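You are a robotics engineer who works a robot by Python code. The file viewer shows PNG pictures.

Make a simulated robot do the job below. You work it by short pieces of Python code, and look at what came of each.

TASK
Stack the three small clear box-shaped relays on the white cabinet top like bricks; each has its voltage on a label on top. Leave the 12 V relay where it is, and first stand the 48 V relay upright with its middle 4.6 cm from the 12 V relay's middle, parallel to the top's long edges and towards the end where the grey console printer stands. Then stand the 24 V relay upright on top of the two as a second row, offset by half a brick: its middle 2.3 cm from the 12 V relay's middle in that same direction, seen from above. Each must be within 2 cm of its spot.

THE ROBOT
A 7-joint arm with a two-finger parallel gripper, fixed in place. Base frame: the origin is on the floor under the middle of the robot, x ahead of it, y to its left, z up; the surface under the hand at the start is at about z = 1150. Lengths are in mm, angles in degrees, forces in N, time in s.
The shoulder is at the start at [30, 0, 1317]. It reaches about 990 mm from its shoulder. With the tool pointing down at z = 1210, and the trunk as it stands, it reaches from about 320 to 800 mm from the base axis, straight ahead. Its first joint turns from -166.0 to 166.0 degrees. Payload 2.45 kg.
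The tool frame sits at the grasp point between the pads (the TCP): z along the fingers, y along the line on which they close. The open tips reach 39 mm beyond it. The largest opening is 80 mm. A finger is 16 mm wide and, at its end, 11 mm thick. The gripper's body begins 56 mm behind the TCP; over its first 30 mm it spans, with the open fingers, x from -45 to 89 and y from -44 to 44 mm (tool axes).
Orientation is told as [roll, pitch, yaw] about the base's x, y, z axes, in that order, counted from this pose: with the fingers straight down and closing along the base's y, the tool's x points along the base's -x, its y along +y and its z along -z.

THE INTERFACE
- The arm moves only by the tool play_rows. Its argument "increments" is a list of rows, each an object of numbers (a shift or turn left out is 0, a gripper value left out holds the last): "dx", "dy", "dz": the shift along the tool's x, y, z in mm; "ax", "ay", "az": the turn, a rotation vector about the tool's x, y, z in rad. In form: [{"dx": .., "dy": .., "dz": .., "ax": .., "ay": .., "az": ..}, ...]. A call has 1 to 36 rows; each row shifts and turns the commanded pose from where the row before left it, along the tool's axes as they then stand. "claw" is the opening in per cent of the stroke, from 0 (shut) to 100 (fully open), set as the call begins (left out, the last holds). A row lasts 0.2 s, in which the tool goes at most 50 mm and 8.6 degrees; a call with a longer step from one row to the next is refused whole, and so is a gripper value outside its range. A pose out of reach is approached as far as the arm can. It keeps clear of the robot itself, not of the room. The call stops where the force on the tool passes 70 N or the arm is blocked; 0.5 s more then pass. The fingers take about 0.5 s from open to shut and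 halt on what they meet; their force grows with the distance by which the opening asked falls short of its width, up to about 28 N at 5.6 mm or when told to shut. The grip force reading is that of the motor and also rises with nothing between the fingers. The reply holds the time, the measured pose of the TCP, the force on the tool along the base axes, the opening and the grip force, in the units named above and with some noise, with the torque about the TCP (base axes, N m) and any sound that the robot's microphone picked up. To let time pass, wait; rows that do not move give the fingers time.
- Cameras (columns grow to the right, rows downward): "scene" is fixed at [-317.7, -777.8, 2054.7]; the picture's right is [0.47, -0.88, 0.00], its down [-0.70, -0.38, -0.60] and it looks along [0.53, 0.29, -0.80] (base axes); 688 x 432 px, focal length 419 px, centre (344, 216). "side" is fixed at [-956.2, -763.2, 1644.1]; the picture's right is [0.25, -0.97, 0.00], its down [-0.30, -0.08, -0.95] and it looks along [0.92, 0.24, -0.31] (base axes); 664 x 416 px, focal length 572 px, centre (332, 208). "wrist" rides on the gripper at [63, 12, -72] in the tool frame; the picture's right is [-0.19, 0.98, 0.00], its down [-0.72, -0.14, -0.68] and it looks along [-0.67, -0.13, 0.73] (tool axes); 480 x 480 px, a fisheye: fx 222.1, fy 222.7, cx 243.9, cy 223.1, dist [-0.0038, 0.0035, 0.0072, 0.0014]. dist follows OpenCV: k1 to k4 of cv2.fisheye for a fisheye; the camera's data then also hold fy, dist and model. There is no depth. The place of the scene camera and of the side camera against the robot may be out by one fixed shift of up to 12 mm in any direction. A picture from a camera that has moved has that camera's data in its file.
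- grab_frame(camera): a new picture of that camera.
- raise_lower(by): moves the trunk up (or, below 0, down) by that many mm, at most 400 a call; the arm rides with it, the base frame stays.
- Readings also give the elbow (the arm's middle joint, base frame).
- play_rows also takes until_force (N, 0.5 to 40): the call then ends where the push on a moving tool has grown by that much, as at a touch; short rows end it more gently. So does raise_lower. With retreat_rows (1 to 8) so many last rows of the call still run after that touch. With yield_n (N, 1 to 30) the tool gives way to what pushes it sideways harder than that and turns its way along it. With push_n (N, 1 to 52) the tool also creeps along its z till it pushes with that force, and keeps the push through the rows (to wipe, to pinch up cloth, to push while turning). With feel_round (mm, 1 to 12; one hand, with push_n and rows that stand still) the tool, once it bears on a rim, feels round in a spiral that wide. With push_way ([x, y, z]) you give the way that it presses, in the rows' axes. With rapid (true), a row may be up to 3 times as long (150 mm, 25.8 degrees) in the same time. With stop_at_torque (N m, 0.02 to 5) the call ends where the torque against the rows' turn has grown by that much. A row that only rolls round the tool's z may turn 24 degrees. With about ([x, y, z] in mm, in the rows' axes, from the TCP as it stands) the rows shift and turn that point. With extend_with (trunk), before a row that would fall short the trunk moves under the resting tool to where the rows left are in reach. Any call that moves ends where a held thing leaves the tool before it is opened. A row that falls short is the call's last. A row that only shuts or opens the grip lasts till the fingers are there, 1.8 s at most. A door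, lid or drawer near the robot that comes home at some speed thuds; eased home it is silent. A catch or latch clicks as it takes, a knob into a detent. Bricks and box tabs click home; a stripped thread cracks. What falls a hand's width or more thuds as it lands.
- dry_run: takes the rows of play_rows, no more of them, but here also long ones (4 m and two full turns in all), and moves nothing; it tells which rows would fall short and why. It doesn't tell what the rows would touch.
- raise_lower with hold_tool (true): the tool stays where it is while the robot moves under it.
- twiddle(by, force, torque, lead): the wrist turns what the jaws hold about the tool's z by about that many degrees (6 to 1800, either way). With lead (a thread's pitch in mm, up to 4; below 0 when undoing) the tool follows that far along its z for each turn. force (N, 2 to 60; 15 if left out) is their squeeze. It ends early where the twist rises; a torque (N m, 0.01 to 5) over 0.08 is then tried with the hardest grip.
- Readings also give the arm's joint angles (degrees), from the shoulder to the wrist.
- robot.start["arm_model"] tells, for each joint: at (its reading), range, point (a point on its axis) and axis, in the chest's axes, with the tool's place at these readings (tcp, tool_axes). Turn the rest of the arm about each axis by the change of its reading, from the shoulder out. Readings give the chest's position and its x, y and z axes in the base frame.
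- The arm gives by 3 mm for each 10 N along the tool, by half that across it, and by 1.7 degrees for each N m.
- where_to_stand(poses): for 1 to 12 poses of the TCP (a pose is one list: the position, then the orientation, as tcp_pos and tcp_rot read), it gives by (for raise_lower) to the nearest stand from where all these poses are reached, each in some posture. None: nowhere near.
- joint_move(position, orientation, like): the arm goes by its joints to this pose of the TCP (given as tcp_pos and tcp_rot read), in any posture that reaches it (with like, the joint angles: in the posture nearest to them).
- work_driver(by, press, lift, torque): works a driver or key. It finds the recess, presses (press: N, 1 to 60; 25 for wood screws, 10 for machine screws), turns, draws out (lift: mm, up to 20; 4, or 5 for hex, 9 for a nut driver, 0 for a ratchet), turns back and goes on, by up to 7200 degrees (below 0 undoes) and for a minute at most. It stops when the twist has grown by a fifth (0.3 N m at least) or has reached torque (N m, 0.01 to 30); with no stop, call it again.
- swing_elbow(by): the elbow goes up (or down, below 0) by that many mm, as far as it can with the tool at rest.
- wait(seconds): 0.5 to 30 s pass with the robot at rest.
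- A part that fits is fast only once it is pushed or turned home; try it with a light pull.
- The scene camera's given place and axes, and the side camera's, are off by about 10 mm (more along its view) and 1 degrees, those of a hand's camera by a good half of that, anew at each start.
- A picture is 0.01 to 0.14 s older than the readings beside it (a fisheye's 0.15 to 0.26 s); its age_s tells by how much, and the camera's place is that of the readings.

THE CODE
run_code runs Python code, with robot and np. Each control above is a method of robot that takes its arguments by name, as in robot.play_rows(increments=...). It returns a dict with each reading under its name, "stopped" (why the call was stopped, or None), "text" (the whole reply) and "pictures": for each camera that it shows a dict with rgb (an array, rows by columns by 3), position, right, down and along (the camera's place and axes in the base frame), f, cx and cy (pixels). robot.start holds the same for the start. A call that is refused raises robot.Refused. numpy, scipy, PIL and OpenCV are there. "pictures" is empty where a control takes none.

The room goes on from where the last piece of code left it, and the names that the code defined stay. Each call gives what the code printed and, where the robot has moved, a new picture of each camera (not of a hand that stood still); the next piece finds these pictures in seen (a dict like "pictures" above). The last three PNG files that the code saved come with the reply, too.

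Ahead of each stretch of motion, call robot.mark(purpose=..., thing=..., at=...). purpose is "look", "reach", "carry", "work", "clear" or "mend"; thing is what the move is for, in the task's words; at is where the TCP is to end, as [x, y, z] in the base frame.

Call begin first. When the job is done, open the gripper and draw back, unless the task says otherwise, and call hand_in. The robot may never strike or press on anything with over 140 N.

Request:
begin()

```text
The code runs in /workdir/runs/start0.
time: 0.0
tcp_pos: [540.6, -137.9, 1438.3]
tcp_rot: [0.0, 0.0, -0.1]
wrist_force: [0.0, -0.2, -0.7]
moment: [0.0, 0.01, 0.0]
grip_width: 80.1
gripper_force: 0.1
joint angles: [12.5, 17.0, -3.2, 86.8, 1.0, 76.2, -15.8]
elbow: [183.6, -37.4, 1690.5]
trunk travel left (down, up): [-345.0, 195.0]
chest position: [-0.3, -0.1, 1315.9]
chest axes: [[1.0, 0.0001, -0.0003], [-0.0001, 1.0, 0.0], [0.0003, 0.0, 1.0]]
at 0 s; pictures: scene, wrist, side
```

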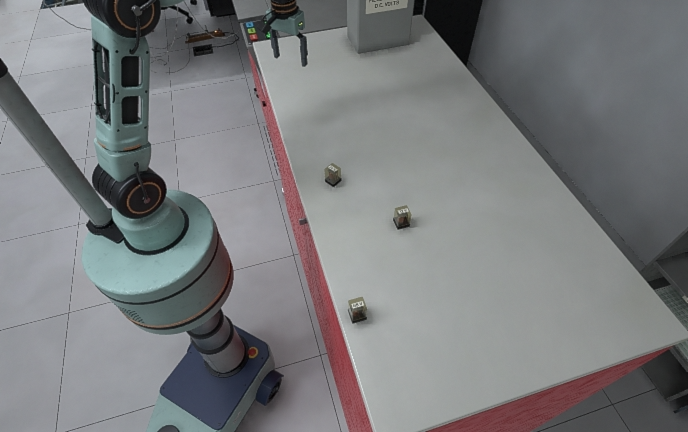

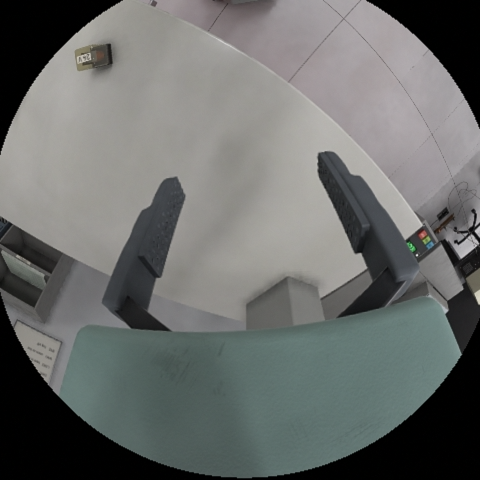

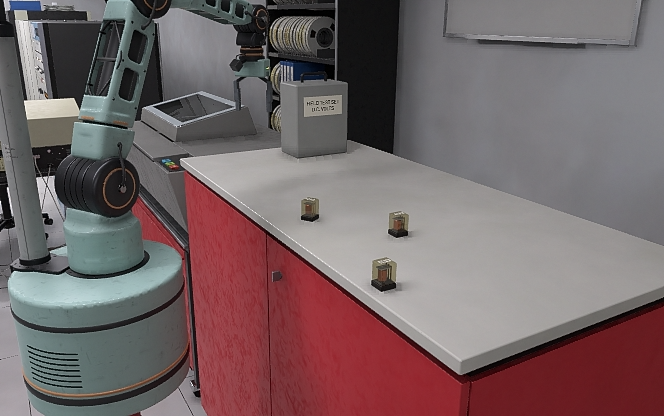

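```python
from PIL import Image
import cv2
print(robot.start.keys())
P=robot.start['pictures']
for k,v in P.items():
    print(k,{a:b for a,b in v.items() if a!='rgb'})
print(robot.start['arm_model'])
def avg(cam,n=8):
    fs=[robot.grab_frame(camera=cam)['pictures'][cam] for i in range(n)]
    d=dict(fs[-1]); d['rgb']=np.mean([f['rgb'].astype(float) for f in fs],0).round().astype(np.uint8)
    return d
S={c:avg(c) for c in ['scene','side','wrist']}
def crop(im,c,r,s):
    x,y=c
    return Image.fromarray(im).crop((x-r,y-r,x+r,y+r)).resize((2*r*s,2*r*s),Image.BICUBIC)
def sheet(ims,name,cols=3):
    w,h=ims[0].size
    rows=(len(ims)+cols-1)//cols
    o=Image.new('RGB',(w*cols,h*rows))
    for i,m in enumerate(ims): o.paste(m,((i%cols)*w,(i//cols)*h))
    o.save(name)
sheet([crop(S['scene']['rgb'],c,20,10) for c in [(333,175),(402,217),(358,310)]]+[crop(S['side']['rgb'],c,20,10) for c in [(310,209),(398,224),(384,274)]],'a.png')
crop(S['wrist']['rgb'],(95,57),30,12).save('b.png')
```

```text
dict_keys(['stopped', 'text', 'time', 'tcp_pos', 'tcp_rot', 'wrist_force', 'moment', 'grip_width', 'gripper_force', 'joint angles', 'elbow', 'trunk travel left (down, up)', 'chest position', 'chest axes', 'pictures', 'arm_model'])
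scene {'position': array([-317.7, -777.8, 2054.7]), 'right': array([ 0.475, -0.88 ,  0.   ]), 'down': array([-0.703 , -0.3795, -0.6015]), 'along': array([ 0.5293,  0.2858, -0.7989]), 'f': 418.6, 'cx': 344.0, 'cy': 216.0, 'age_s': 0.021}
wrist {'position': array([ 479.1, -124.1, 1509.8]), 'right': array([1.926e-01, 9.813e-01, 2.000e-04]), 'down': array([ 0.7188, -0.1412,  0.6808]), 'along': array([ 0.668 , -0.131 , -0.7325]), 'f': 222.1, 'cx': 243.9, 'cy': 223.1, 'fy': 222.7, 'dist': array([-0.0038,  0.0035,  0.0072,  0.0014]), 'model': 'fisheye', 'age_s': 0.2}
side {'position': array([-956.2, -763.2, 1644.1]), 'right': array([ 0.2511, -0.9679,  0.    ]), 'down': array([-0.2965, -0.0769, -0.9519]), 'along': array([ 0.9214,  0.2391, -0.3063]), 'f': 571.5, 'cx': 332.0, 'cy': 208.0, 'age_s': 0.017}
{'at': [12.48, 17.03, -3.24, 86.78, 0.98, 76.22, -15.8], 'range': [[-164.0, 164.0], [-84.0, 118.0], [-147.0, 147.0], [2.0, 147.0], [-164.0, 164.0], [-115.0, 115.0], [-172.0, 172.0]], 'point': [[29.7, 0.0, -172.8], [29.6, 0.0, 0.3], [64.4, -7.7, 116.7], [181.8, -36.0, 376.6], [303.0, -69.6, 386.5], [541.0, -136.9, 325.9], [541.0, -136.9, 255.9]], 'axis': [[0.0003, 0.0, -1.0], [0.216, 0.9764, 0.0001], [0.2856, -0.0632, 0.9563], [0.2685, 0.9631, -0.0165], [0.9346, -0.2646, -0.2379], [0.2724, 0.9622, 0.0001], [0.0003, 0.0, -1.0]], 'slides': [False, False, False, False, False, False, False], 'tcp': [541.0, -136.9, 122.3], 'tool_axes': [[-1.0, 0.0002, -0.0003], [0.0002, 1.0, 0.0], [0.0003, 0.0, -1.0]]}
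at 0 s; pictures: a.png, b.png
```

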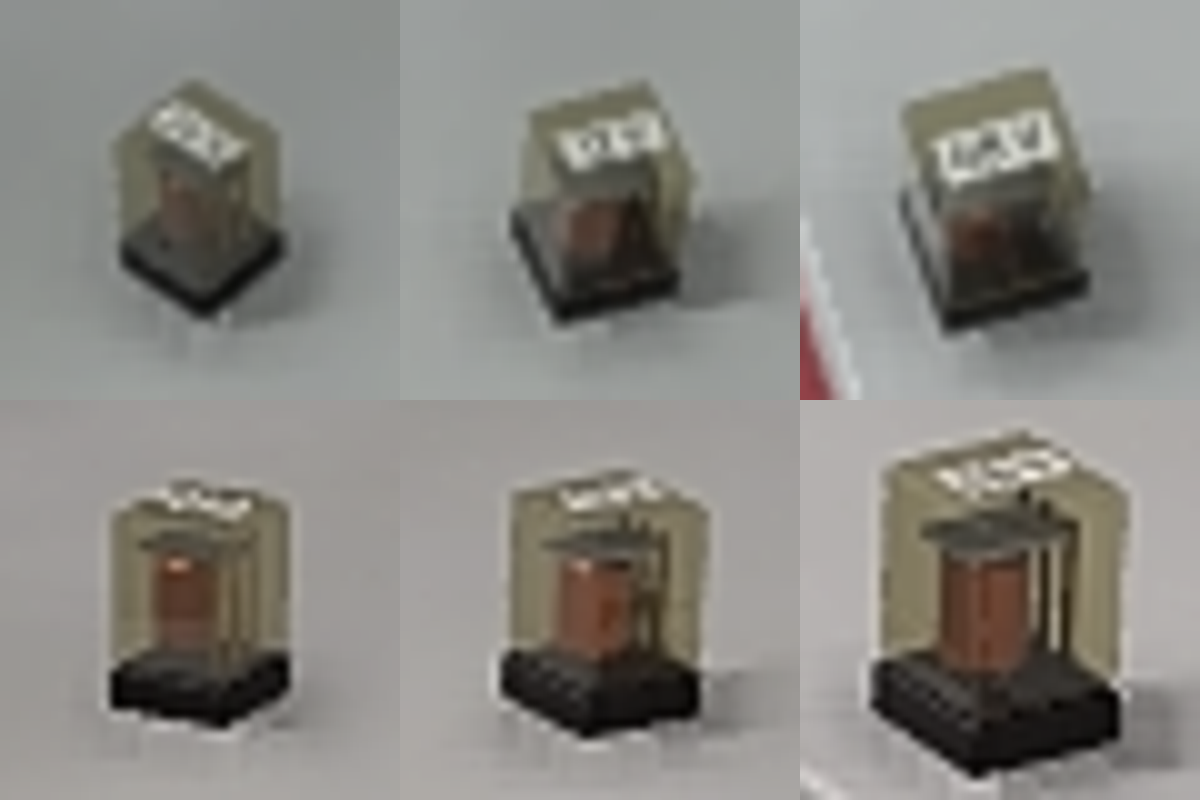

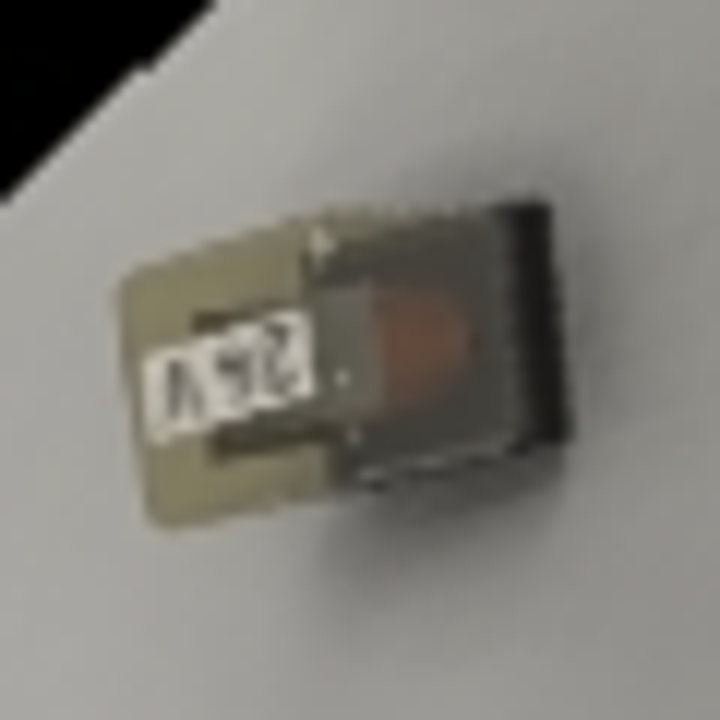

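```python
np.set_printoptions(precision=2,suppress=True)
from scipy.spatial.transform import Rotation as Rot
from scipy.optimize import least_squares
def camR(c): return np.array([c['right'],c['down'],c['along']]).T
def ray(c,uv):
    if c.get('model')=='fisheye':
        x=(uv[0]-c['cx'])/c['f']; y=(uv[1]-c['cy'])/c['fy']; td=np.hypot(x,y); k=c['dist']; t=td
        for i in range(20): t=td/(1+k[0]*t**2+k[1]*t**4+k[2]*t**6+k[3]*t**8)
        d=np.array([x/td*np.sin(t),y/td*np.sin(t),np.cos(t)])
    else:
        d=np.array([(uv[0]-c['cx'])/c['f'],(uv[1]-c['cy'])/c['f'],1])
    d=camR(c)@d
    return d/np.linalg.norm(d)
def proj(c,p):
    q=(np.atleast_2d(p)-c['position'])@camR(c)
    if c.get('model')=='fisheye':
        r=np.hypot(q[:,0],q[:,1]); t=np.arctan2(r,q[:,2]); k=c['dist']
        td=t*(1+k[0]*t**2+k[1]*t**4+k[2]*t**6+k[3]*t**8)
        o=np.c_[c['cx']+c['f']*td*q[:,0]/r,c['cy']+c['fy']*td*q[:,1]/r]
    else: o=np.c_[c['cx']+c['f']*q[:,0]/q[:,2],c['cy']+c['f']*q[:,1]/q[:,2]]
    return o[0] if np.ndim(p)==1 else o
def onz(c,uv,z):
    d=ray(c,uv); return c['position']+d*(z-c['position'][2])/d[2]
def tri(obs):
    A=np.zeros((3,3));b=np.zeros(3)
    for c,uv in obs:
        d=ray(c,uv); M=np.eye(3)-np.outer(d,d); A+=M; b+=M@c['position']
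    p=np.linalg.solve(A,b)
    return p,[proj(c,p)-uv for c,uv in obs]
sc,sd,wr=S['scene'],S['side'],S['wrist']
print('24',tri([(sc,(332.8,168.5)),(sd,(310.5,199))]),tri([(sc,(332.8,168.5)),(sd,(310.5,199)),(wr,(84,58.3))]))
print('12',tri([(sc,(403.2,211.2)),(sd,(399.2,213.3))]))
print('48',tri([(sc,(357.7,304.8)),(sd,(384.4,261.2))]))
for n,a,b in [('near corner',None,(462,362)),('far-left',(253,43),(180,159)),('far right',(424,15),None)]:
    print(n,a and onz(sc,a,1150),b and onz(sd,b,1150))
for uv in [(253,43),(300,200),(371,430),(424,15),(687,335)]: print(uv,onz(sc,uv,1150))
for k in S: Image.fromarray(S[k]['rgb']).resize((S[k]['rgb'].shape[1]*2,S[k]['rgb'].shape[0]*2),Image.BICUBIC).save(k+'2.png')
```

```text
24 (array([ 360.34, -371.28, 1224.36]), [array([-1.91, -0.85]), array([2.09, 0.66])]) (array([ 394.93, -354.25, 1199.19]), [array([-0.92, -4.62]), array([-0.35,  5.7 ]), array([-5.55,  0.72])])
12 (array([ 319.87, -599.27, 1219.56]), [array([-1.41, -0.6 ]), array([1.53, 0.29])])
48 (array([  41.29, -612.48, 1213.88]), [array([-2.17, -1.01]), array([2.59, 0.53])])
near corner None [-167.28 -764.77 1150.  ]
far-left [ 860.34  264.39 1150.  ] [ 979.07  343.21 1150.  ]
far right [1380.82 -245.98 1150.  ] None
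(253, 43) [ 860.34  264.39 1150.  ]
(300, 200) [ 272.57 -319.8  1150.  ]
(371, 430) [-153.72 -749.16 1150.  ]
(424, 15) [1380.82 -245.98 1150.  ]
(687, 335) [  352.66 -1284.44  1150.  ]
at 0 s; pictures: scene2.png, side2.png, wrist2.png
```

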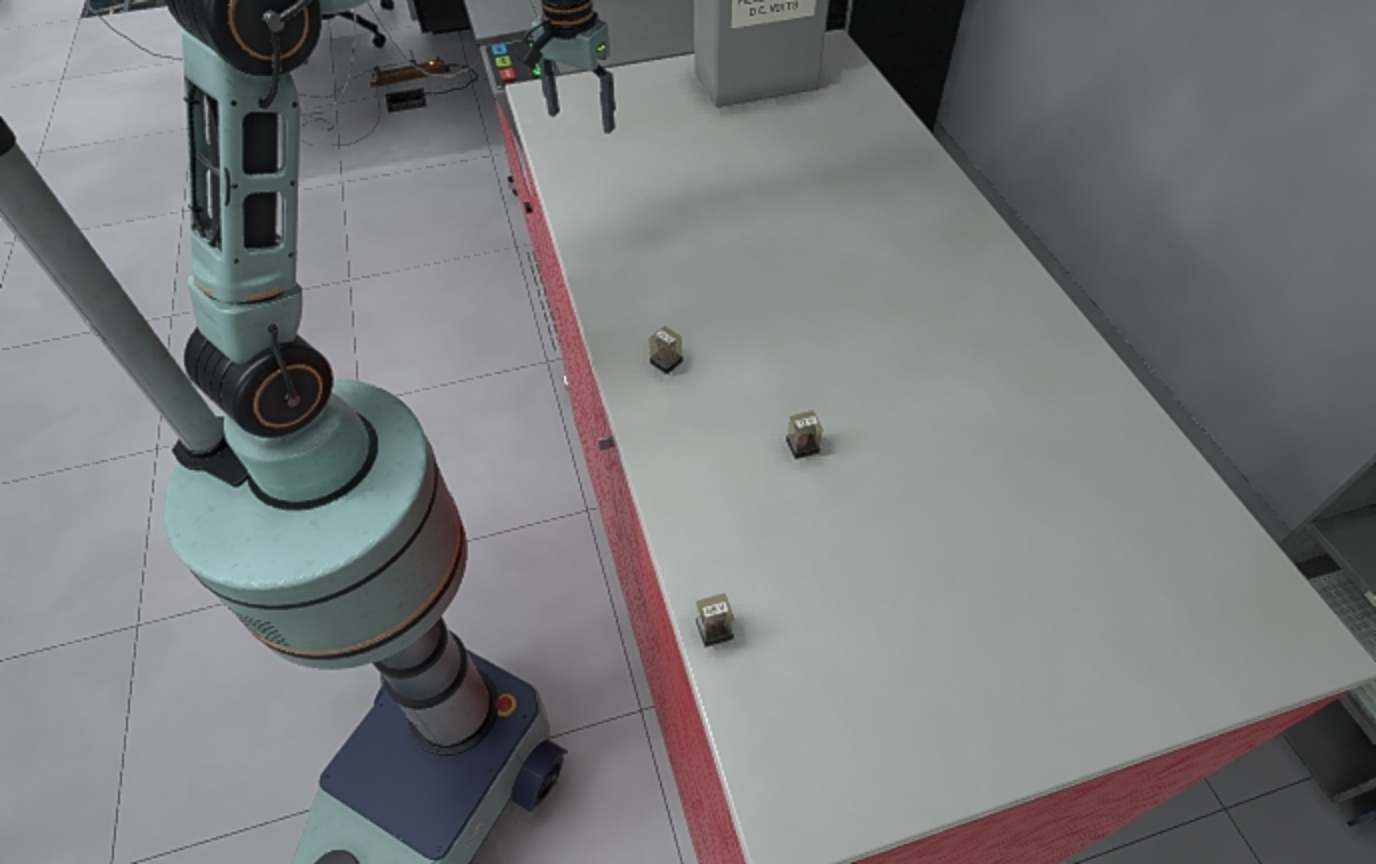

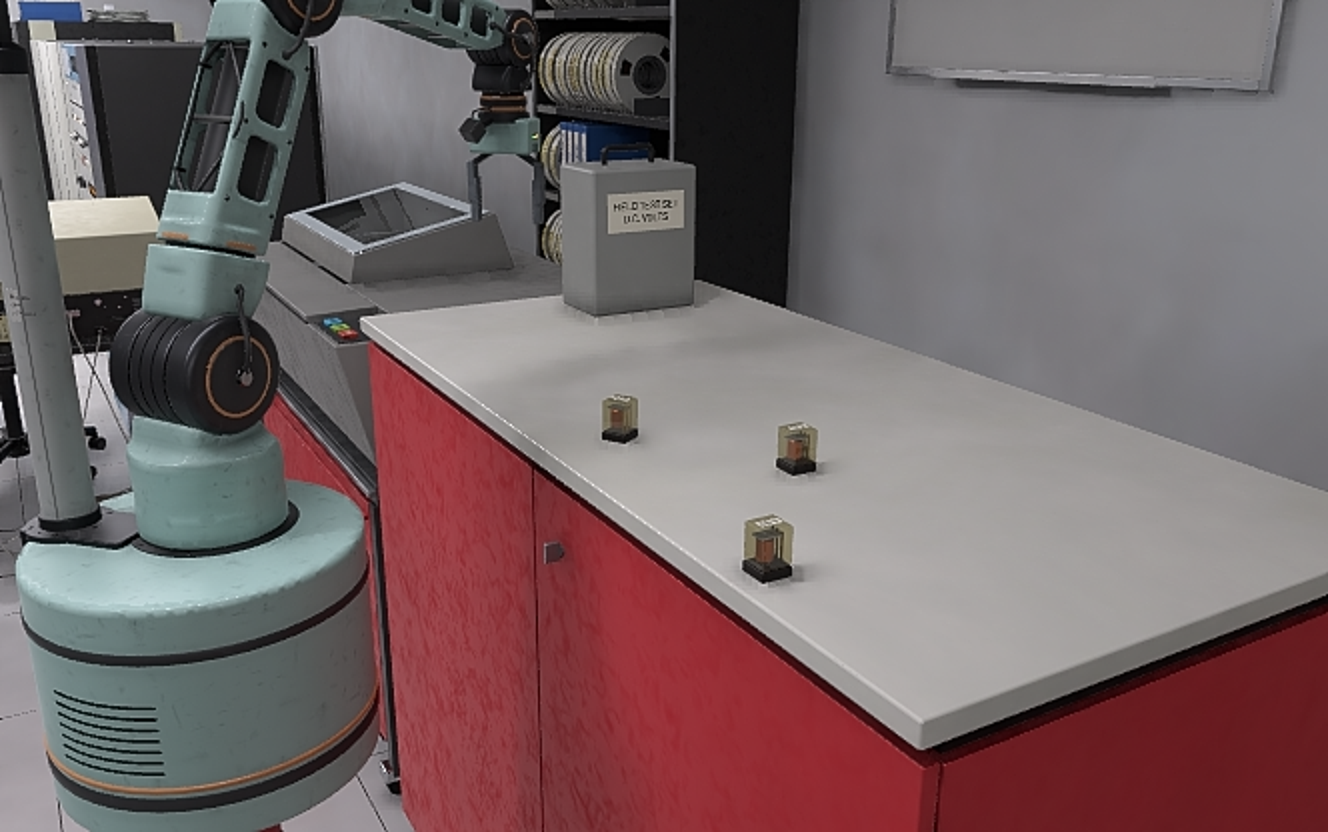

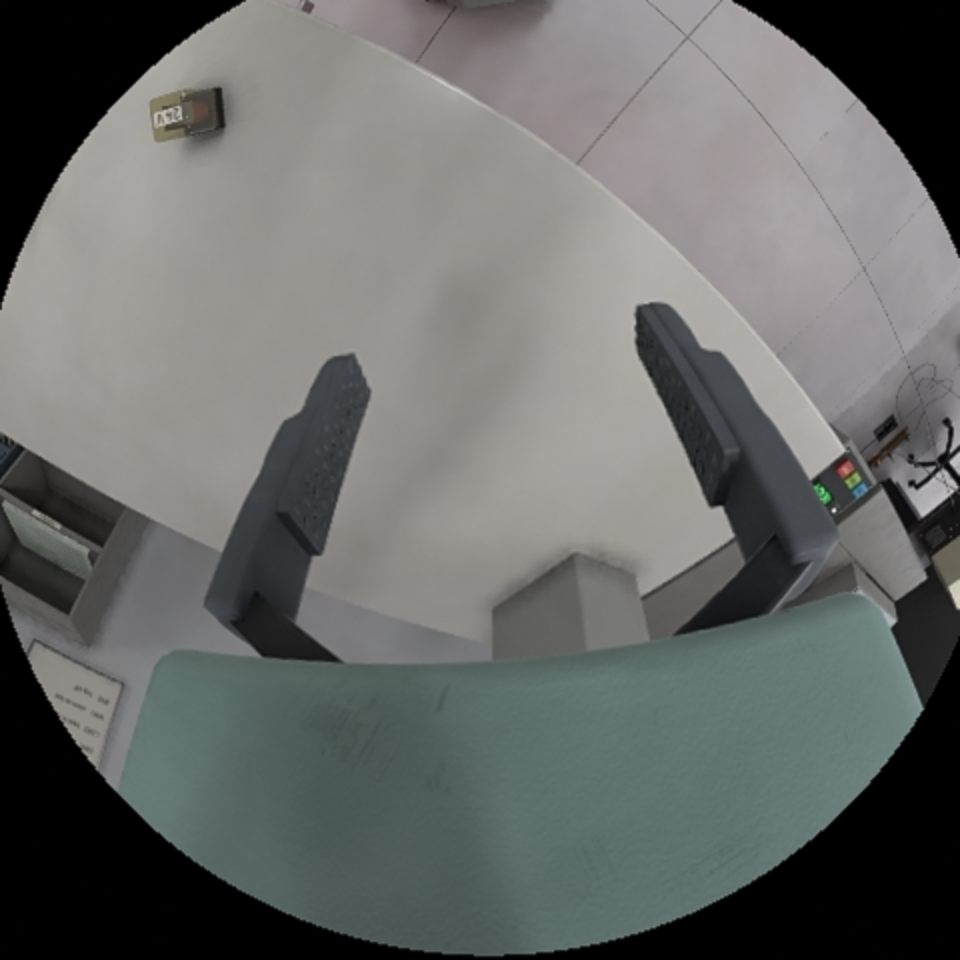

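```python
from scipy.ndimage import map_coordinates, gaussian_filter
R0=np.diag([-1.,1,-1])
def toolR(rpy): return Rot.from_euler('xyz',rpy,degrees=True).as_matrix()@R0
def edgepts(im,pts,n=12,w=4,ch=None):
    g=im.astype(float); g=g.mean(2) if ch is None else g[...,ch]
    out=[]
    for a,b in zip(pts[:-1],pts[1:]):
        a=np.array(a,float);b=np.array(b,float);t=(b-a)/np.linalg.norm(b-a);nn=np.array([-t[1],t[0]])
        for s in (np.arange(n)+.5)/n:
            p=a+s*(b-a); o=np.arange(-w,w+.01,.1)
            pr=np.mean([map_coordinates(g,[(p[1]+k*t[1]+o*nn[1])-.5,(p[0]+k*t[0]+o*nn[0])-.5],order=3,mode='nearest') for k in (-2,-1,0,1,2)],0)
            d=np.abs(np.gradient(gaussian_filter(pr,5))); out.append(p+o[d.argmax()]*nn)
    return np.array(out)
E={}
E['scene','back']=edgepts(sc['rgb'],[(428,20),(466,63)],6); E['scene','back']=np.r_[E['scene','back'],edgepts(sc['rgb'],[(480,81),(640,274)],8)]
E['scene','front']=edgepts(sc['rgb'],[(270,100),(370,425)],14,w=5,ch=1)
E['scene','near']=edgepts(sc['rgb'],[(430,428),(660,347)],8,w=5,ch=1)
E['scene','far']=edgepts(sc['rgb'],[(310,32.5),(345,27)],4,w=3)
E['side','back']=edgepts(sd['rgb'],[(352,141.5),(660,244)],12,w=3)
E['side','far']=edgepts(sd['rgb'],[(195,157),(278,147.5)],5,w=3)
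E['side','front']=np.array([(370,322),(500,417),(700,562),(910,714)])/2
E['side','near']=np.array([(940,714),(1320,573)])/2
E['wrist','front']=np.array([(330,24),(420,66),(500,113),(580,168),(660,236),(740,320),(800,392)])/2
E['wrist','back']=np.array([(60,470),(140,515),(210,549),(320,592),(400,620),(480,641)])/2
for k in S:
    im=cv2.resize(S[k]['rgb'],None,fx=2,fy=2,interpolation=cv2.INTER_CUBIC)
    for (c,e),p in E.items():
        if c==k:
            q=np.array([onz(S[k],u,1150) for u in p]); v=np.linalg.svd(q[:,:2]-q[:,:2].mean(0))[2][0]
            print(c,e,np.degrees(np.arctan2(v[1],v[0]))%180,q.mean(0))
            for u in p: cv2.circle(im,(int(u[0]*2),int(u[1]*2)),2,(0,0,255),-1)
    Image.fromarray(im).save(k+'2.png')
def cp(o,s,l): return [np.array(o)+np.array(p)/s for p in l]
C={('scene','24'):(cp((313,155),10,[(120,268),(203,317),(287,252)]),cp((313,155),10,[(112,145),(192,78),(280,125)])),
('scene','12'):(cp((382,197),10,[(112,235),(158,325),(283,293)]),cp((382,197),10,[(128,110),(250,80),(297,170)])),
('scene','48'):(cp((338,290),10,[(100,222),(145,333),(290,292)]),cp((338,290),10,[(100,105),(245,65),(293,172)])),
('side','24'):(cp((290,189),10,[(111,308),(228,328),(292,290)]),cp((290,189),10,[(110,112),(180,78),(292,103)])),
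('side','12'):(cp((378,204),10,[(101,293),(183,336),(302,312)]),cp((378,204),10,[(108,92),(225,68),(310,108)])),
('side','48'):(cp((364,254),10,[(70,305),(175,378),(322,335)]),cp((364,254),10,[(82,63),(225,28),(332,90)])),
('wrist','24'):(cp((65,27),12,[(548,200),(573,440)]),cp((65,27),12,[(115,275),(155,530),(335,495),(305,215)]))}
for (c,r),(b,t) in C.items():
    for pts,z in ((b,1150),(t,1202)):
        q=np.array([onz(S[c],u,z)[:2] for u in pts]); d=np.diff(q,axis=0)
        print(c,r,z,(q[0]+q[min(2,len(q)-1)])/2,np.linalg.norm(d,axis=1),np.degrees(np.arctan2(d[:,1],d[:,0]))%90)
```

```text
scene back 45.887494665569164 [ 933.95 -697.15 1150.  ]
scene front 45.24981879961874 [ 158.1  -438.48 1150.  ]
scene near 135.1852619999317 [   88.33 -1036.54  1150.  ]
scene far 135.74185077471935 [1081.87   53.54 1150.  ]
side back 42.970112084017046 [ 864.43 -809.67 1150.  ]
side far 133.4414873212989 [1147.26  180.31 1150.  ]
side front 43.748538073917416 [ 334.59 -283.6  1150.  ]
side near 134.65753343411166 [  26.18 -954.56 1150.  ]
wrist front 44.47740366638929 [ 557.54  -40.65 1150.  ]
wrist back 44.90383476264415 [1032.62 -629.1  1150.  ]
scene 24 1150 [ 378.42 -367.03] [30.57 34.47] [80.73 74.45]
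scene 24 1202 [ 378.05 -366.07] [33.8  30.82] [78.14 82.23]
scene 12 1150 [ 333.16 -601.45] [31.19 35.55] [47.19 45.35]
scene 12 1202 [ 333.82 -599.13] [33.94 30.87] [45.34 46.03]
scene 48 1150 [  44.47 -617.29] [28.68 34.63] [48.88 44.83]
scene 48 1202 [  48.43 -614.12] [33.77 27.45] [45.02 49.35]
side 24 1150 [ 423.79 -345.06] [35.42 34.86] [77.49 76.95]
side 24 1202 [ 428.13 -344.21] [35.61 38.31] [75.64 67.58]
side 12 1150 [ 366.28 -588.7 ] [34.55 35.19] [44.27 42.68]
side 12 1202 [ 368.42 -588.39] [36.25 35.7 ] [46.07 43.21]
side 48 1150 [  67.31 -603.1 ] [37.39 35.96] [43.75 46.44]
side 48 1202 [  68.12 -603.69] [34.63 35.92] [45.39 44.58]
wrist 24 1150 [ 404.62 -324.89] [34.93] [76.22]
wrist 24 1202 [ 400.25 -343.29] [33.81 29.   35.78] [76.28 72.22 74.59]
at 0 s; pictures: scene2.png, side2.png, wrist2.png
```

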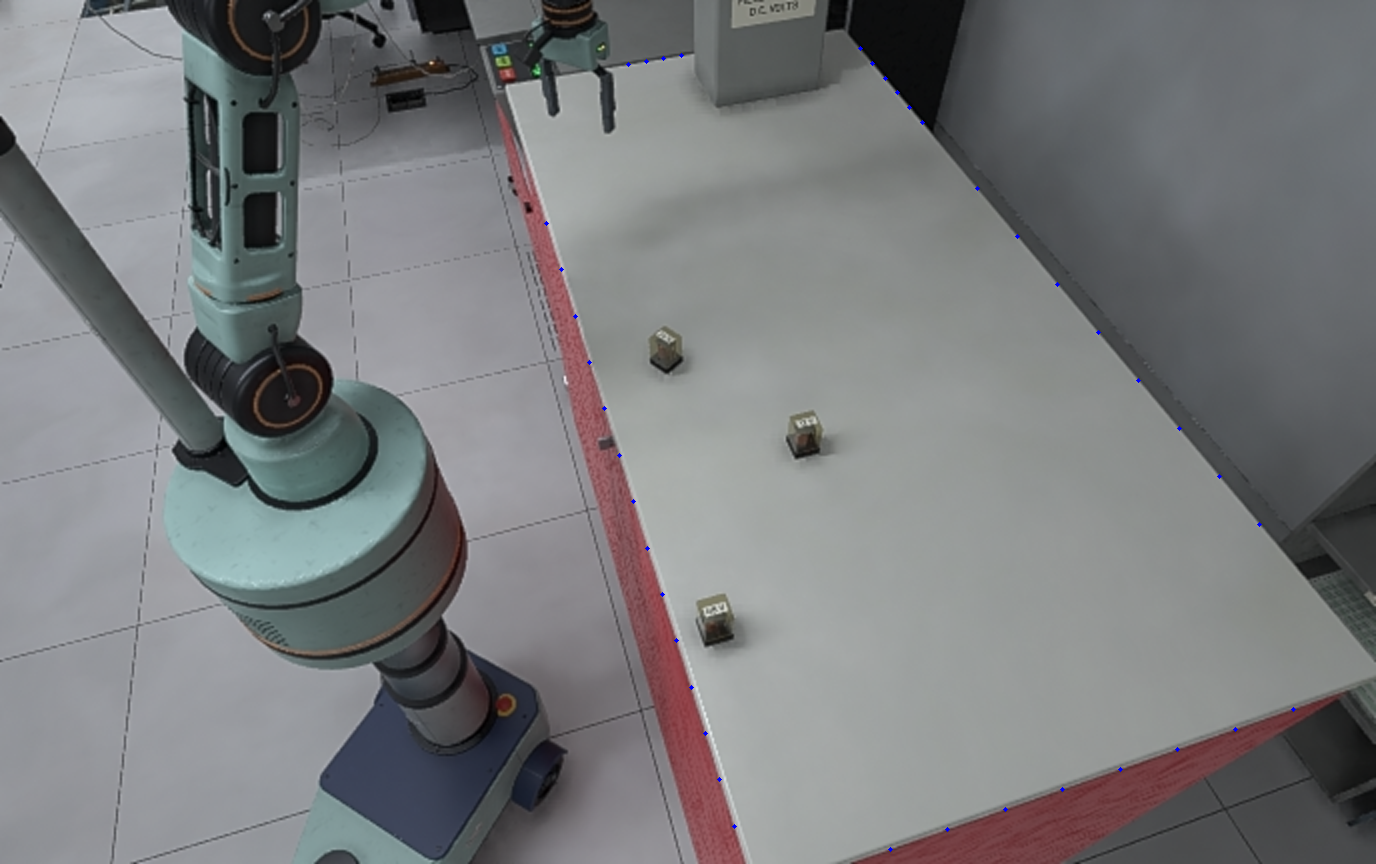

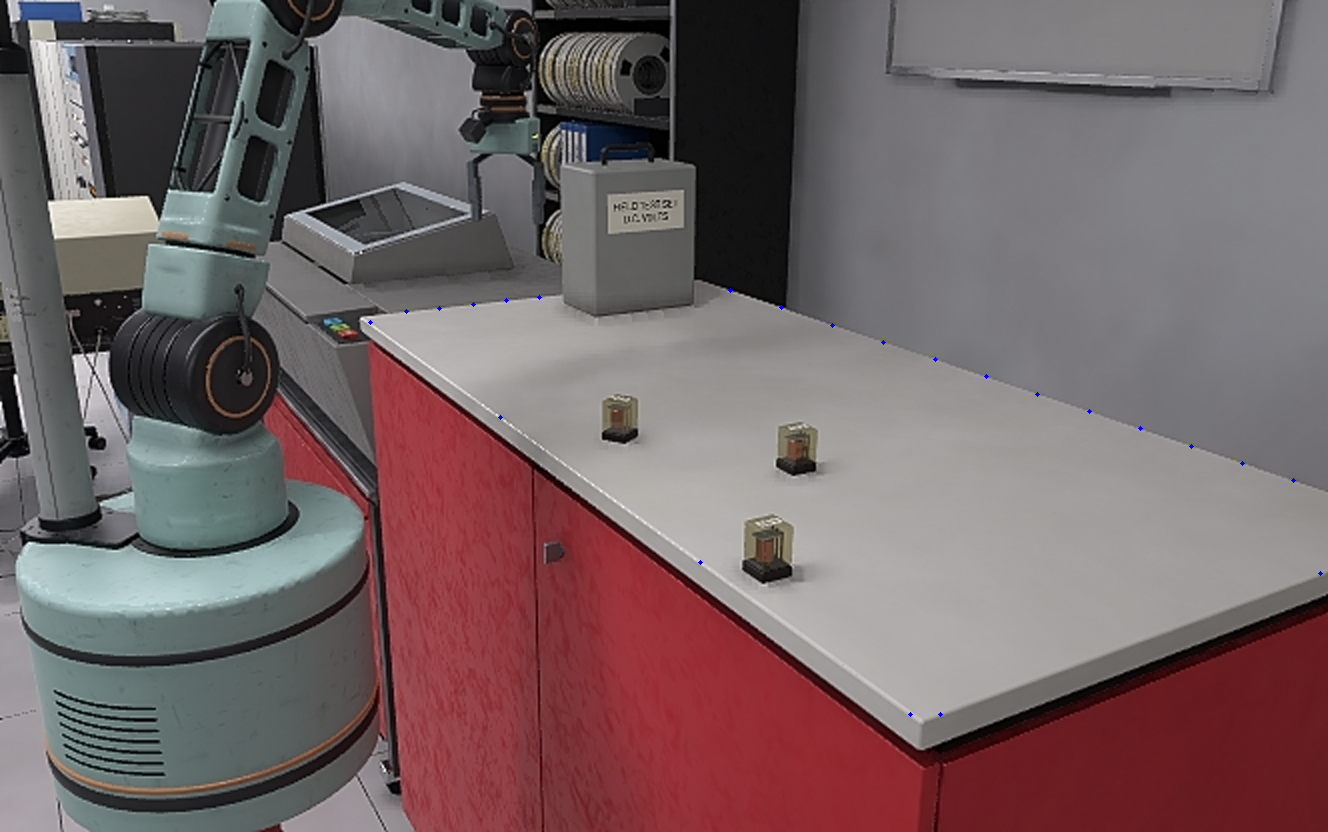

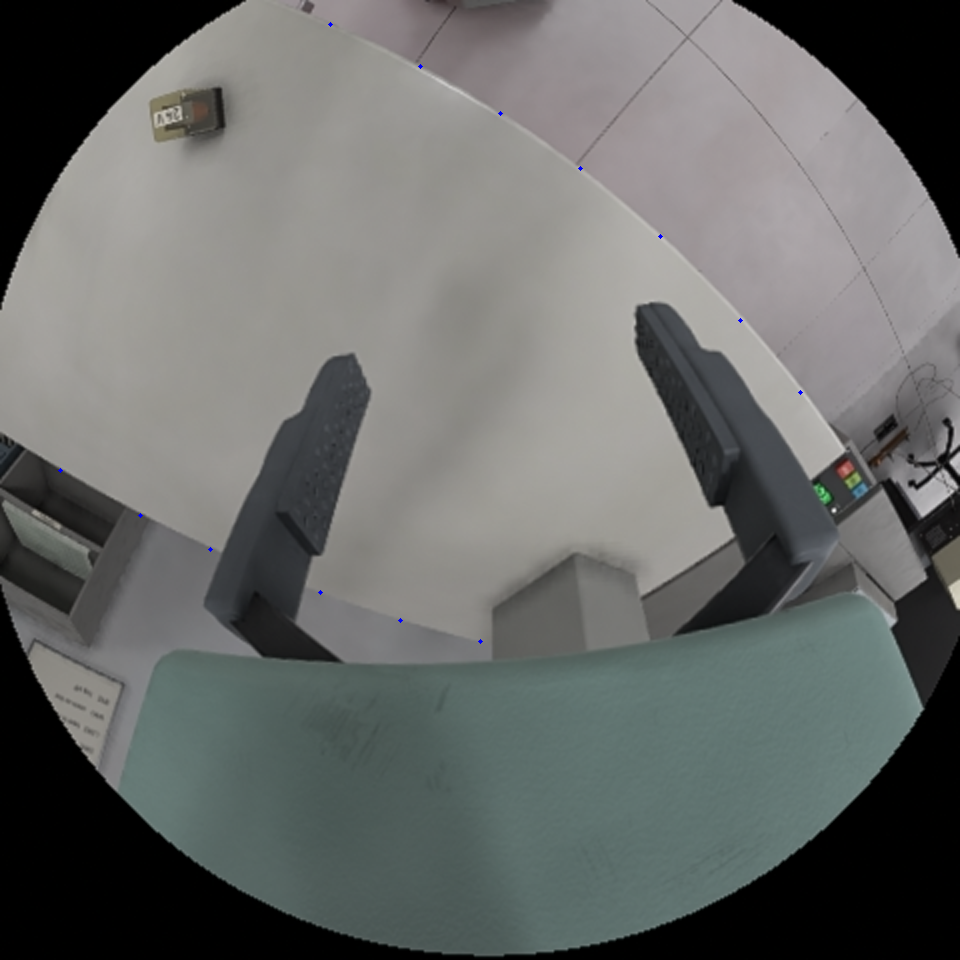

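```python
st=robot.start
T0=(np.array(st['tcp_pos']),toolR(st['tcp_rot']))
wpos=T0[1].T@(st['pictures']['wrist']['position']-T0[0]); wR=T0[1].T@camR(st['pictures']['wrist'])
print(wpos,wR)
def adj(c,d):
    R=camR(c); R2=R@Rot.from_rotvec(np.radians(d[3:])).as_matrix(); o=dict(c)
    o['position']=c['position']+R@d[:3]; o['right'],o['down'],o['along']=R2.T
    return o
def corners(x,y,yaw,w,z):
    a=np.radians(yaw+45+90*np.arange(4)); return np.c_[x+w/2**.5*np.cos(a),y+w/2**.5*np.sin(a),np.full(4,z)]
names=['scene','side','wrist']; rn=['24','12','48']
x0=np.r_[np.zeros(18),1150,45,-425,-1160,830,-660, 400,-350,77,345,-595,45,55,-610,45, 35,34,52]
tips={'scene':[(276.5,57.3),(305,65.3)],'side':[(238.5,109.5),(269.5,113)],'wrist':[(322,153),(175.5,178)]}
def res(x):
    cs={n:adj(S[n],x[6*i:6*i+6]) for i,n in enumerate(names)}
    z,ya,f,b,fa,ne=x[18:24]; u=np.array([np.cos(np.radians(ya)),np.sin(np.radians(ya)),0]); v=np.array([-u[1],u[0],0])
    r=list(x[:18]/np.array([9,9,13,.7,.7,.7]*2+[3.5,3.5,5,.4,.4,.4]))+[(z-1150)/4]
    for (c,e),ps in E.items():
        n,o={'front':(v,f),'back':(v,b),'far':(u,fa),'near':(u,ne)}[e]
        for p in ps:
            q=onz(cs[c],p,z); d=q@n-o; t=np.cross(n,[0,0,1]); a=proj(cs[c],q-d*n); tt=proj(cs[c],q-d*n+t)-a; tt/=np.linalg.norm(tt)
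            r.append((tt[0]*(a-p)[1]-tt[1]*(a-p)[0])/(6 if e in('front','near') else 2))
    for (c,k),(bo,to) in C.items():
        p=x[24+3*rn.index(k):][:3]
        for pts,w,zz in((bo,x[33],z),(to,x[34],z+x[35])):
            cc=corners(*p,w,zz); pr=proj(cs[c],cc)
            q=np.array([onz(S[c],uu,1150 if pts is bo else 1202) for uu in pts]); ctr=(onz(S[c],to[0],1202)+onz(S[c],to[2],1202))/2
            for uu,qq in zip(pts,q):
                j=np.argmax((cc-cc.mean(0))[:,:2]@(qq-ctr)[:2]); r+=list((pr[j]-uu)/.8)
    for c in ['scene','side']:
        for s,uu in zip((1,-1),tips[c]): r+=list((proj(cs[c],T0[0]+T0[1]@[0,s*45,39])-uu)/1.)
    return np.array(r)
so=least_squares(res,x0); X=so.x
print(X[:18].reshape(3,6),X[18:24],X[24:33].reshape(3,3),X[33:],so.cost)
print(np.sqrt(np.diag(np.linalg.inv(so.jac.T@so.jac)))[18:], so.fun[-8:])
sheet([crop(wr['rgb'],(150,235),65,5),crop(wr['rgb'],(355,210),65,5)],'a.png',2)
for s in(1,-1):
    print(proj(wr,np.array([T0[0]+T0[1]@[xx,s*40,zz] for xx in(8,-8) for zz in (39,0,-10)])))
```

```text
[ 61.52  13.69 -71.5 ] [[-0.19 -0.72 -0.67]
 [ 0.98 -0.14 -0.13]
 [-0.   -0.68  0.73]]
[[-3.57 -1.08 -1.66  0.88 -0.26  0.35]
 [-3.43 -1.02  3.67 -0.37 -0.16 -0.65]
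 [-1.77 -0.46  1.17  0.27  0.05 -0.16]] [ 1148.57    44.84  -420.62 -1165.5    872.65  -652.36] [[ 399.06 -344.99   75.85]
 [ 350.36 -583.84   46.09]
 [  57.73 -599.7    47.76]] [34.67 33.24 52.75] 18.789733748303064
[ 2.47  0.37  3.81  7.86 13.13  8.13  3.48  2.35  1.19  4.43  3.07  1.89
  4.5   3.56  1.48  0.71  0.62  0.83] [ 0.7  -0.06 -0.68  0.36  0.55  0.99 -0.45 -0.94]
[[309.73 149.02]
 [332.47 188.9 ]
 [340.38 204.13]
 [310.58 173.62]
 [330.18 217.86]
 [336.53 233.65]]
[[171.61 173.26]
 [150.63 217.21]
 [143.88 232.85]
 [180.82 194.69]
 [164.83 240.84]
 [159.94 256.47]]
at 0 s; pictures: a.png
```

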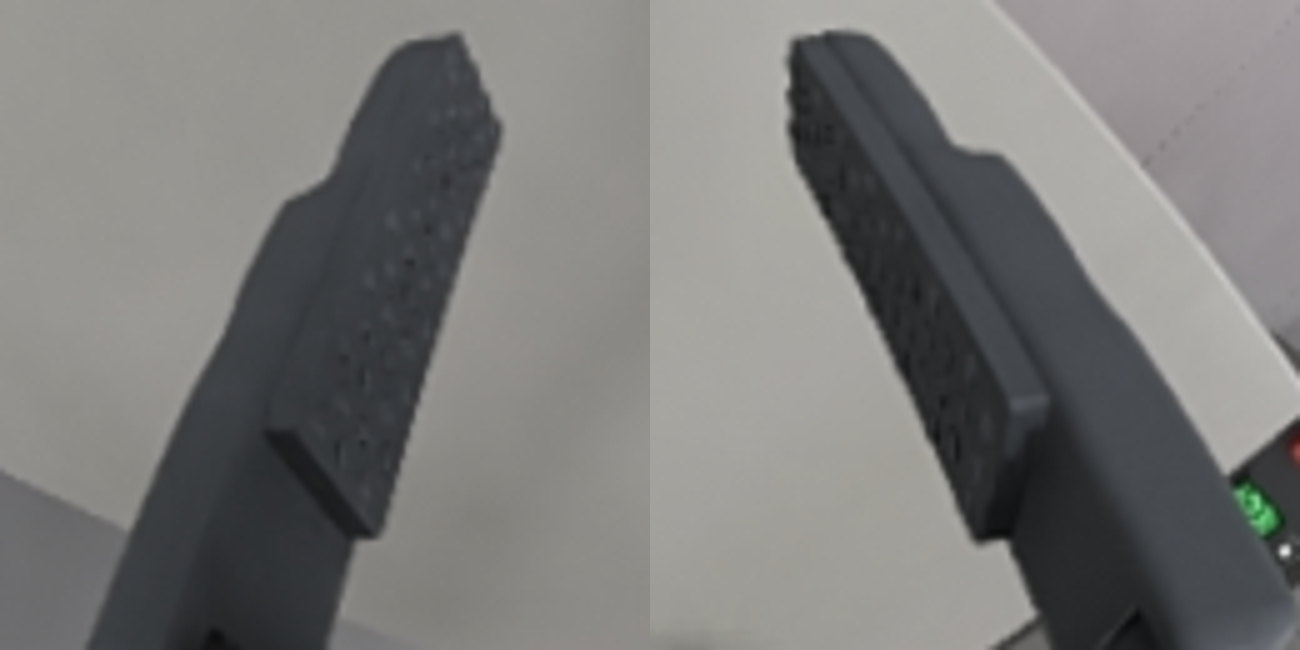

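```python
g=[robot.grab_frame(camera='wrist') for i in range(6)]
print(g[0].keys()); print([ (a.get('tcp_pos'),a['pictures']['wrist']['position']) for a in g])
from scipy.spatial.transform import Slerp
def rows_from(poses):
    out=[]
    for (p,R),(q,Q) in zip(poses[:-1],poses[1:]):
        d=R.T@(q-p); a=Rot.from_matrix(R.T@Q).as_rotvec()
        out.append(dict(zip(['dx','dy','dz','ax','ay','az'],map(float,np.r_[d,a]))))
    return out
def bez(P,t):
    P=[np.array(p,float) for p in P]
    while len(P)>1: P=[(1-t)*a+t*b for a,b in zip(P[:-1],P[1:])]
    return P[0]
def path(T,ctrl,Q,n,rot=(0,1)):
    pts=np.array([bez([T[0]]+list(ctrl),t) for t in np.linspace(0,1,400)])
    L=np.r_[0,np.cumsum(np.linalg.norm(np.diff(pts,axis=0),axis=1))]; L/=L[-1]
    t=np.linspace(0,1,n+1); s=t*t*(3-2*t); sl=Slerp([0,1],Rot.from_matrix([T[1],Q]))
    return [(np.array([np.interp(k,L,pts[:,i]) for i in range(3)]),sl(np.clip((k-rot[0])/(rot[1]-rot[0]),0,1)).as_matrix()) for k in s]
def pose(r): return np.array(r['tcp_pos'],float),toolR(r['tcp_rot'])
pp=path(T0,[[350,-450,1420],[58,-600,1370],[58,-600,1275]],toolR([0,0,45]),24)
rows=rows_from(pp); print(max(np.linalg.norm([r['dx'],r['dy'],r['dz']]) for r in rows))
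print(robot.dry_run(increments=rows)['text'])
seq=[T0]+[(np.array(p,float),toolR([0,0,y])) for p,y in [([58,-600,1275],45),([58,-600,1210],45),([58,-600,1300],45),([383,-551,1300],45),([383,-551,1210],45),([383,-551,1290],45),([399,-345,1280],76),([399,-345,1210],76),([367,-567,1310],45),([367,-567,1260],45),([367,-567,1400],45)]]
print(robot.dry_run(increments=rows_from(seq))['text'])
```

```text
dict_keys(['stopped', 'text', 'taken', 'pictures'])
[(None, array([ 479.1, -124.1, 1509.8])), (None, array([ 479.1, -124.1, 1509.8])), (None, array([ 479.1, -124.1, 1509.8])), (None, array([ 479.1, -124.1, 1509.8])), (None, array([ 479.1, -124.1, 1509.8])), (None, array([ 479.1, -124.1, 1509.8]))]
44.82144290403852
every row is in reach
every row is in reach
at 0 s; pictures: scene, wrist, side
```

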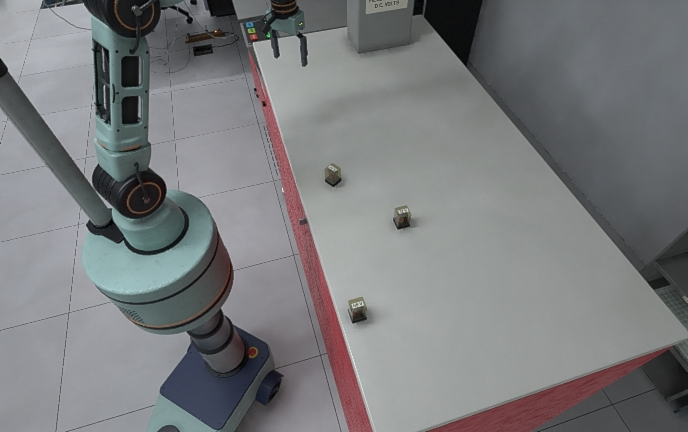

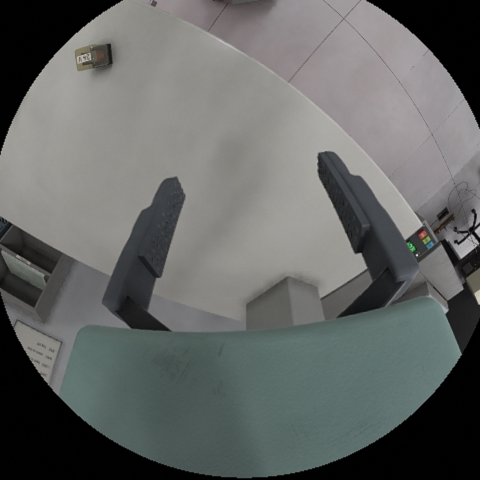

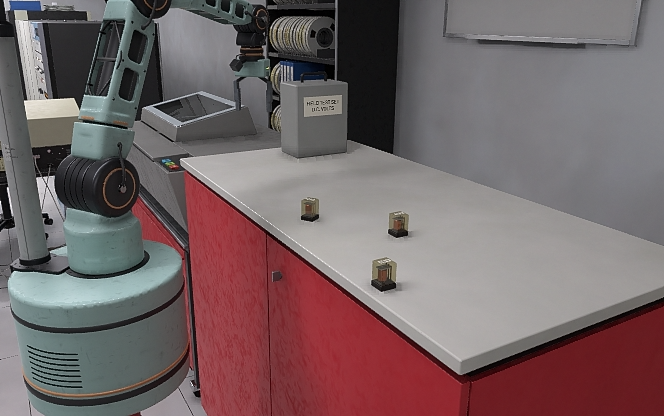

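```python
robot.mark(purpose='reach',thing='48 V relay',at=[58,-600,1212])
r=robot.play_rows(increments=rows); print(r['text'])
cmd=pp[-1]
LOG=[(st,S)]
def snap(r):
    s={c:avg(c,6) for c in names}; LOG.append((r,s)); T=pose(r)
    print('cam in tool',T[1].T@(s['wrist']['position']-T[0]),np.degrees(Rot.from_matrix((T[1].T@camR(s['wrist']))@wR.T).as_rotvec()))
    Image.fromarray(s['wrist']['rgb']).resize((960,960),Image.BICUBIC).save('w.png')
    return s
S1=snap(r)
```

```text
time: 5.4
tcp_pos: [57.9, -600.7, 1274.7]
tcp_rot: [0.2, -0.2, 45.1]
wrist_force: [0.3, 0.8, 0.3]
moment: [0.01, 0.01, 0.0]
grip_width: 80.1
gripper_force: 0.0
joint angles: [77.1, 34.5, -15.1, 86.3, 9.8, 60.7, -139.6]
elbow: [78.5, -259.3, 1630.1]
joints allow a turn about the tool's z of: [350.0, -80.0]
trunk travel left (down, up): [-345.0, 195.0]
chest position: [-0.5, -0.3, 1315.9]
chest axes: [[1.0, 0.0001, -0.0002], [-0.0001, 1.0, 0.0002], [0.0002, -0.0002, 1.0]]
cam in tool [ 62.88  12.45 -70.98] [ 0.01 -0.12  0.27]
at 5 s; pictures: scene, wrist, side, w.png
```

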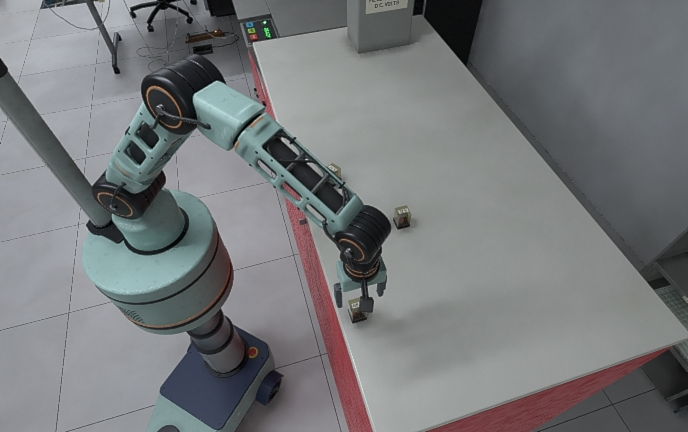

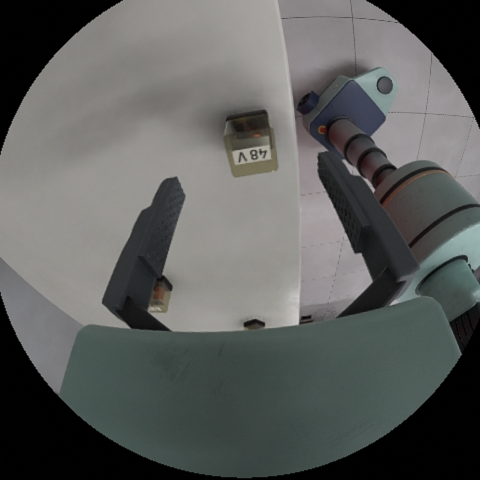

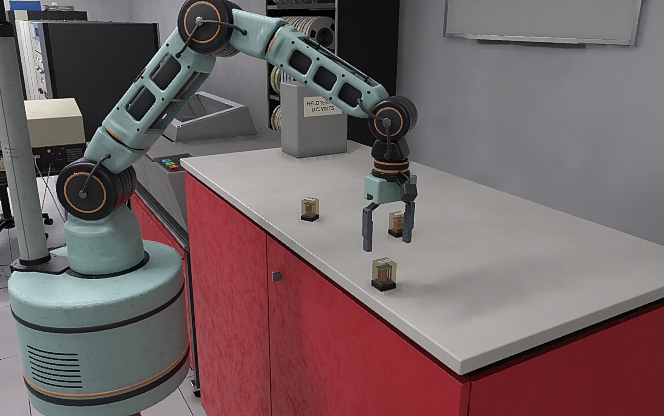

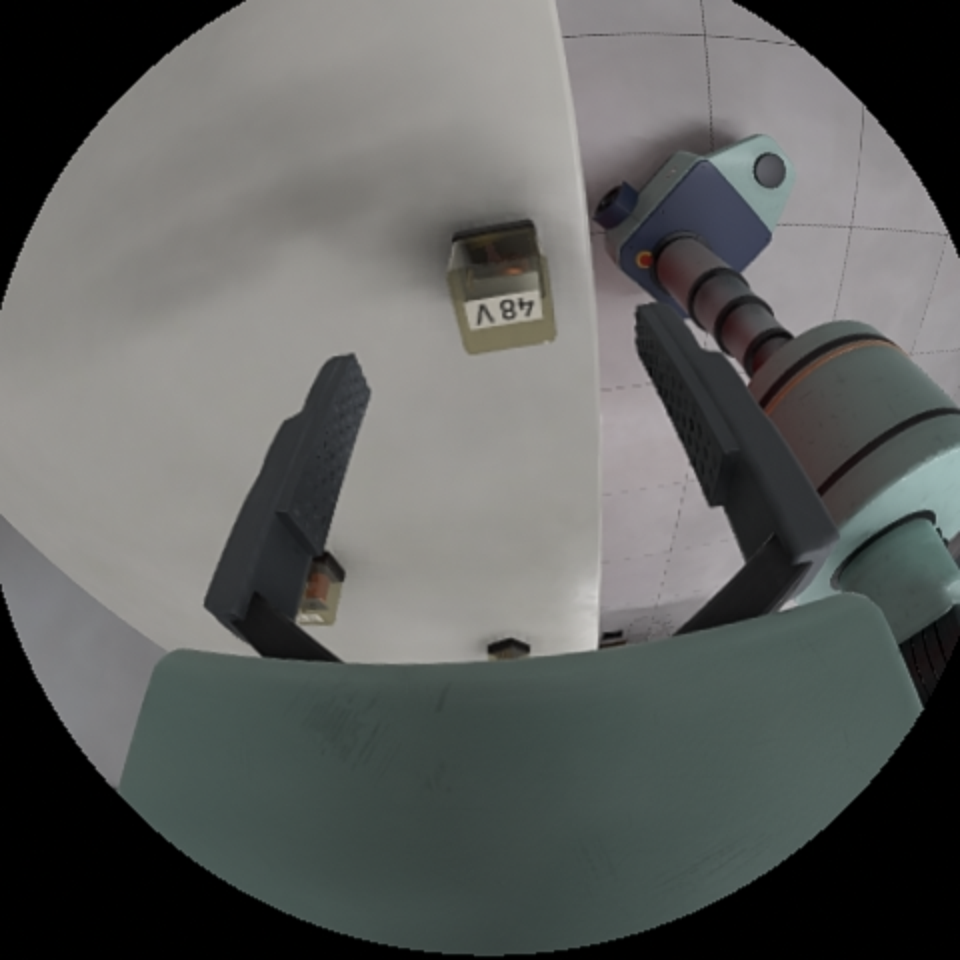

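```python
crop(S1['wrist']['rgb'],(250,143),40,10).save('a.png')
sheet([crop(S1['wrist']['rgb'],(160,295),25,12),crop(S1['wrist']['rgb'],(255,320),25,12)],'b.png',2)
crop(S1['side']['rgb'],(386,250),50,8).save('c.png')
```

```text
at 5 s; pictures: a.png, b.png, c.png
```

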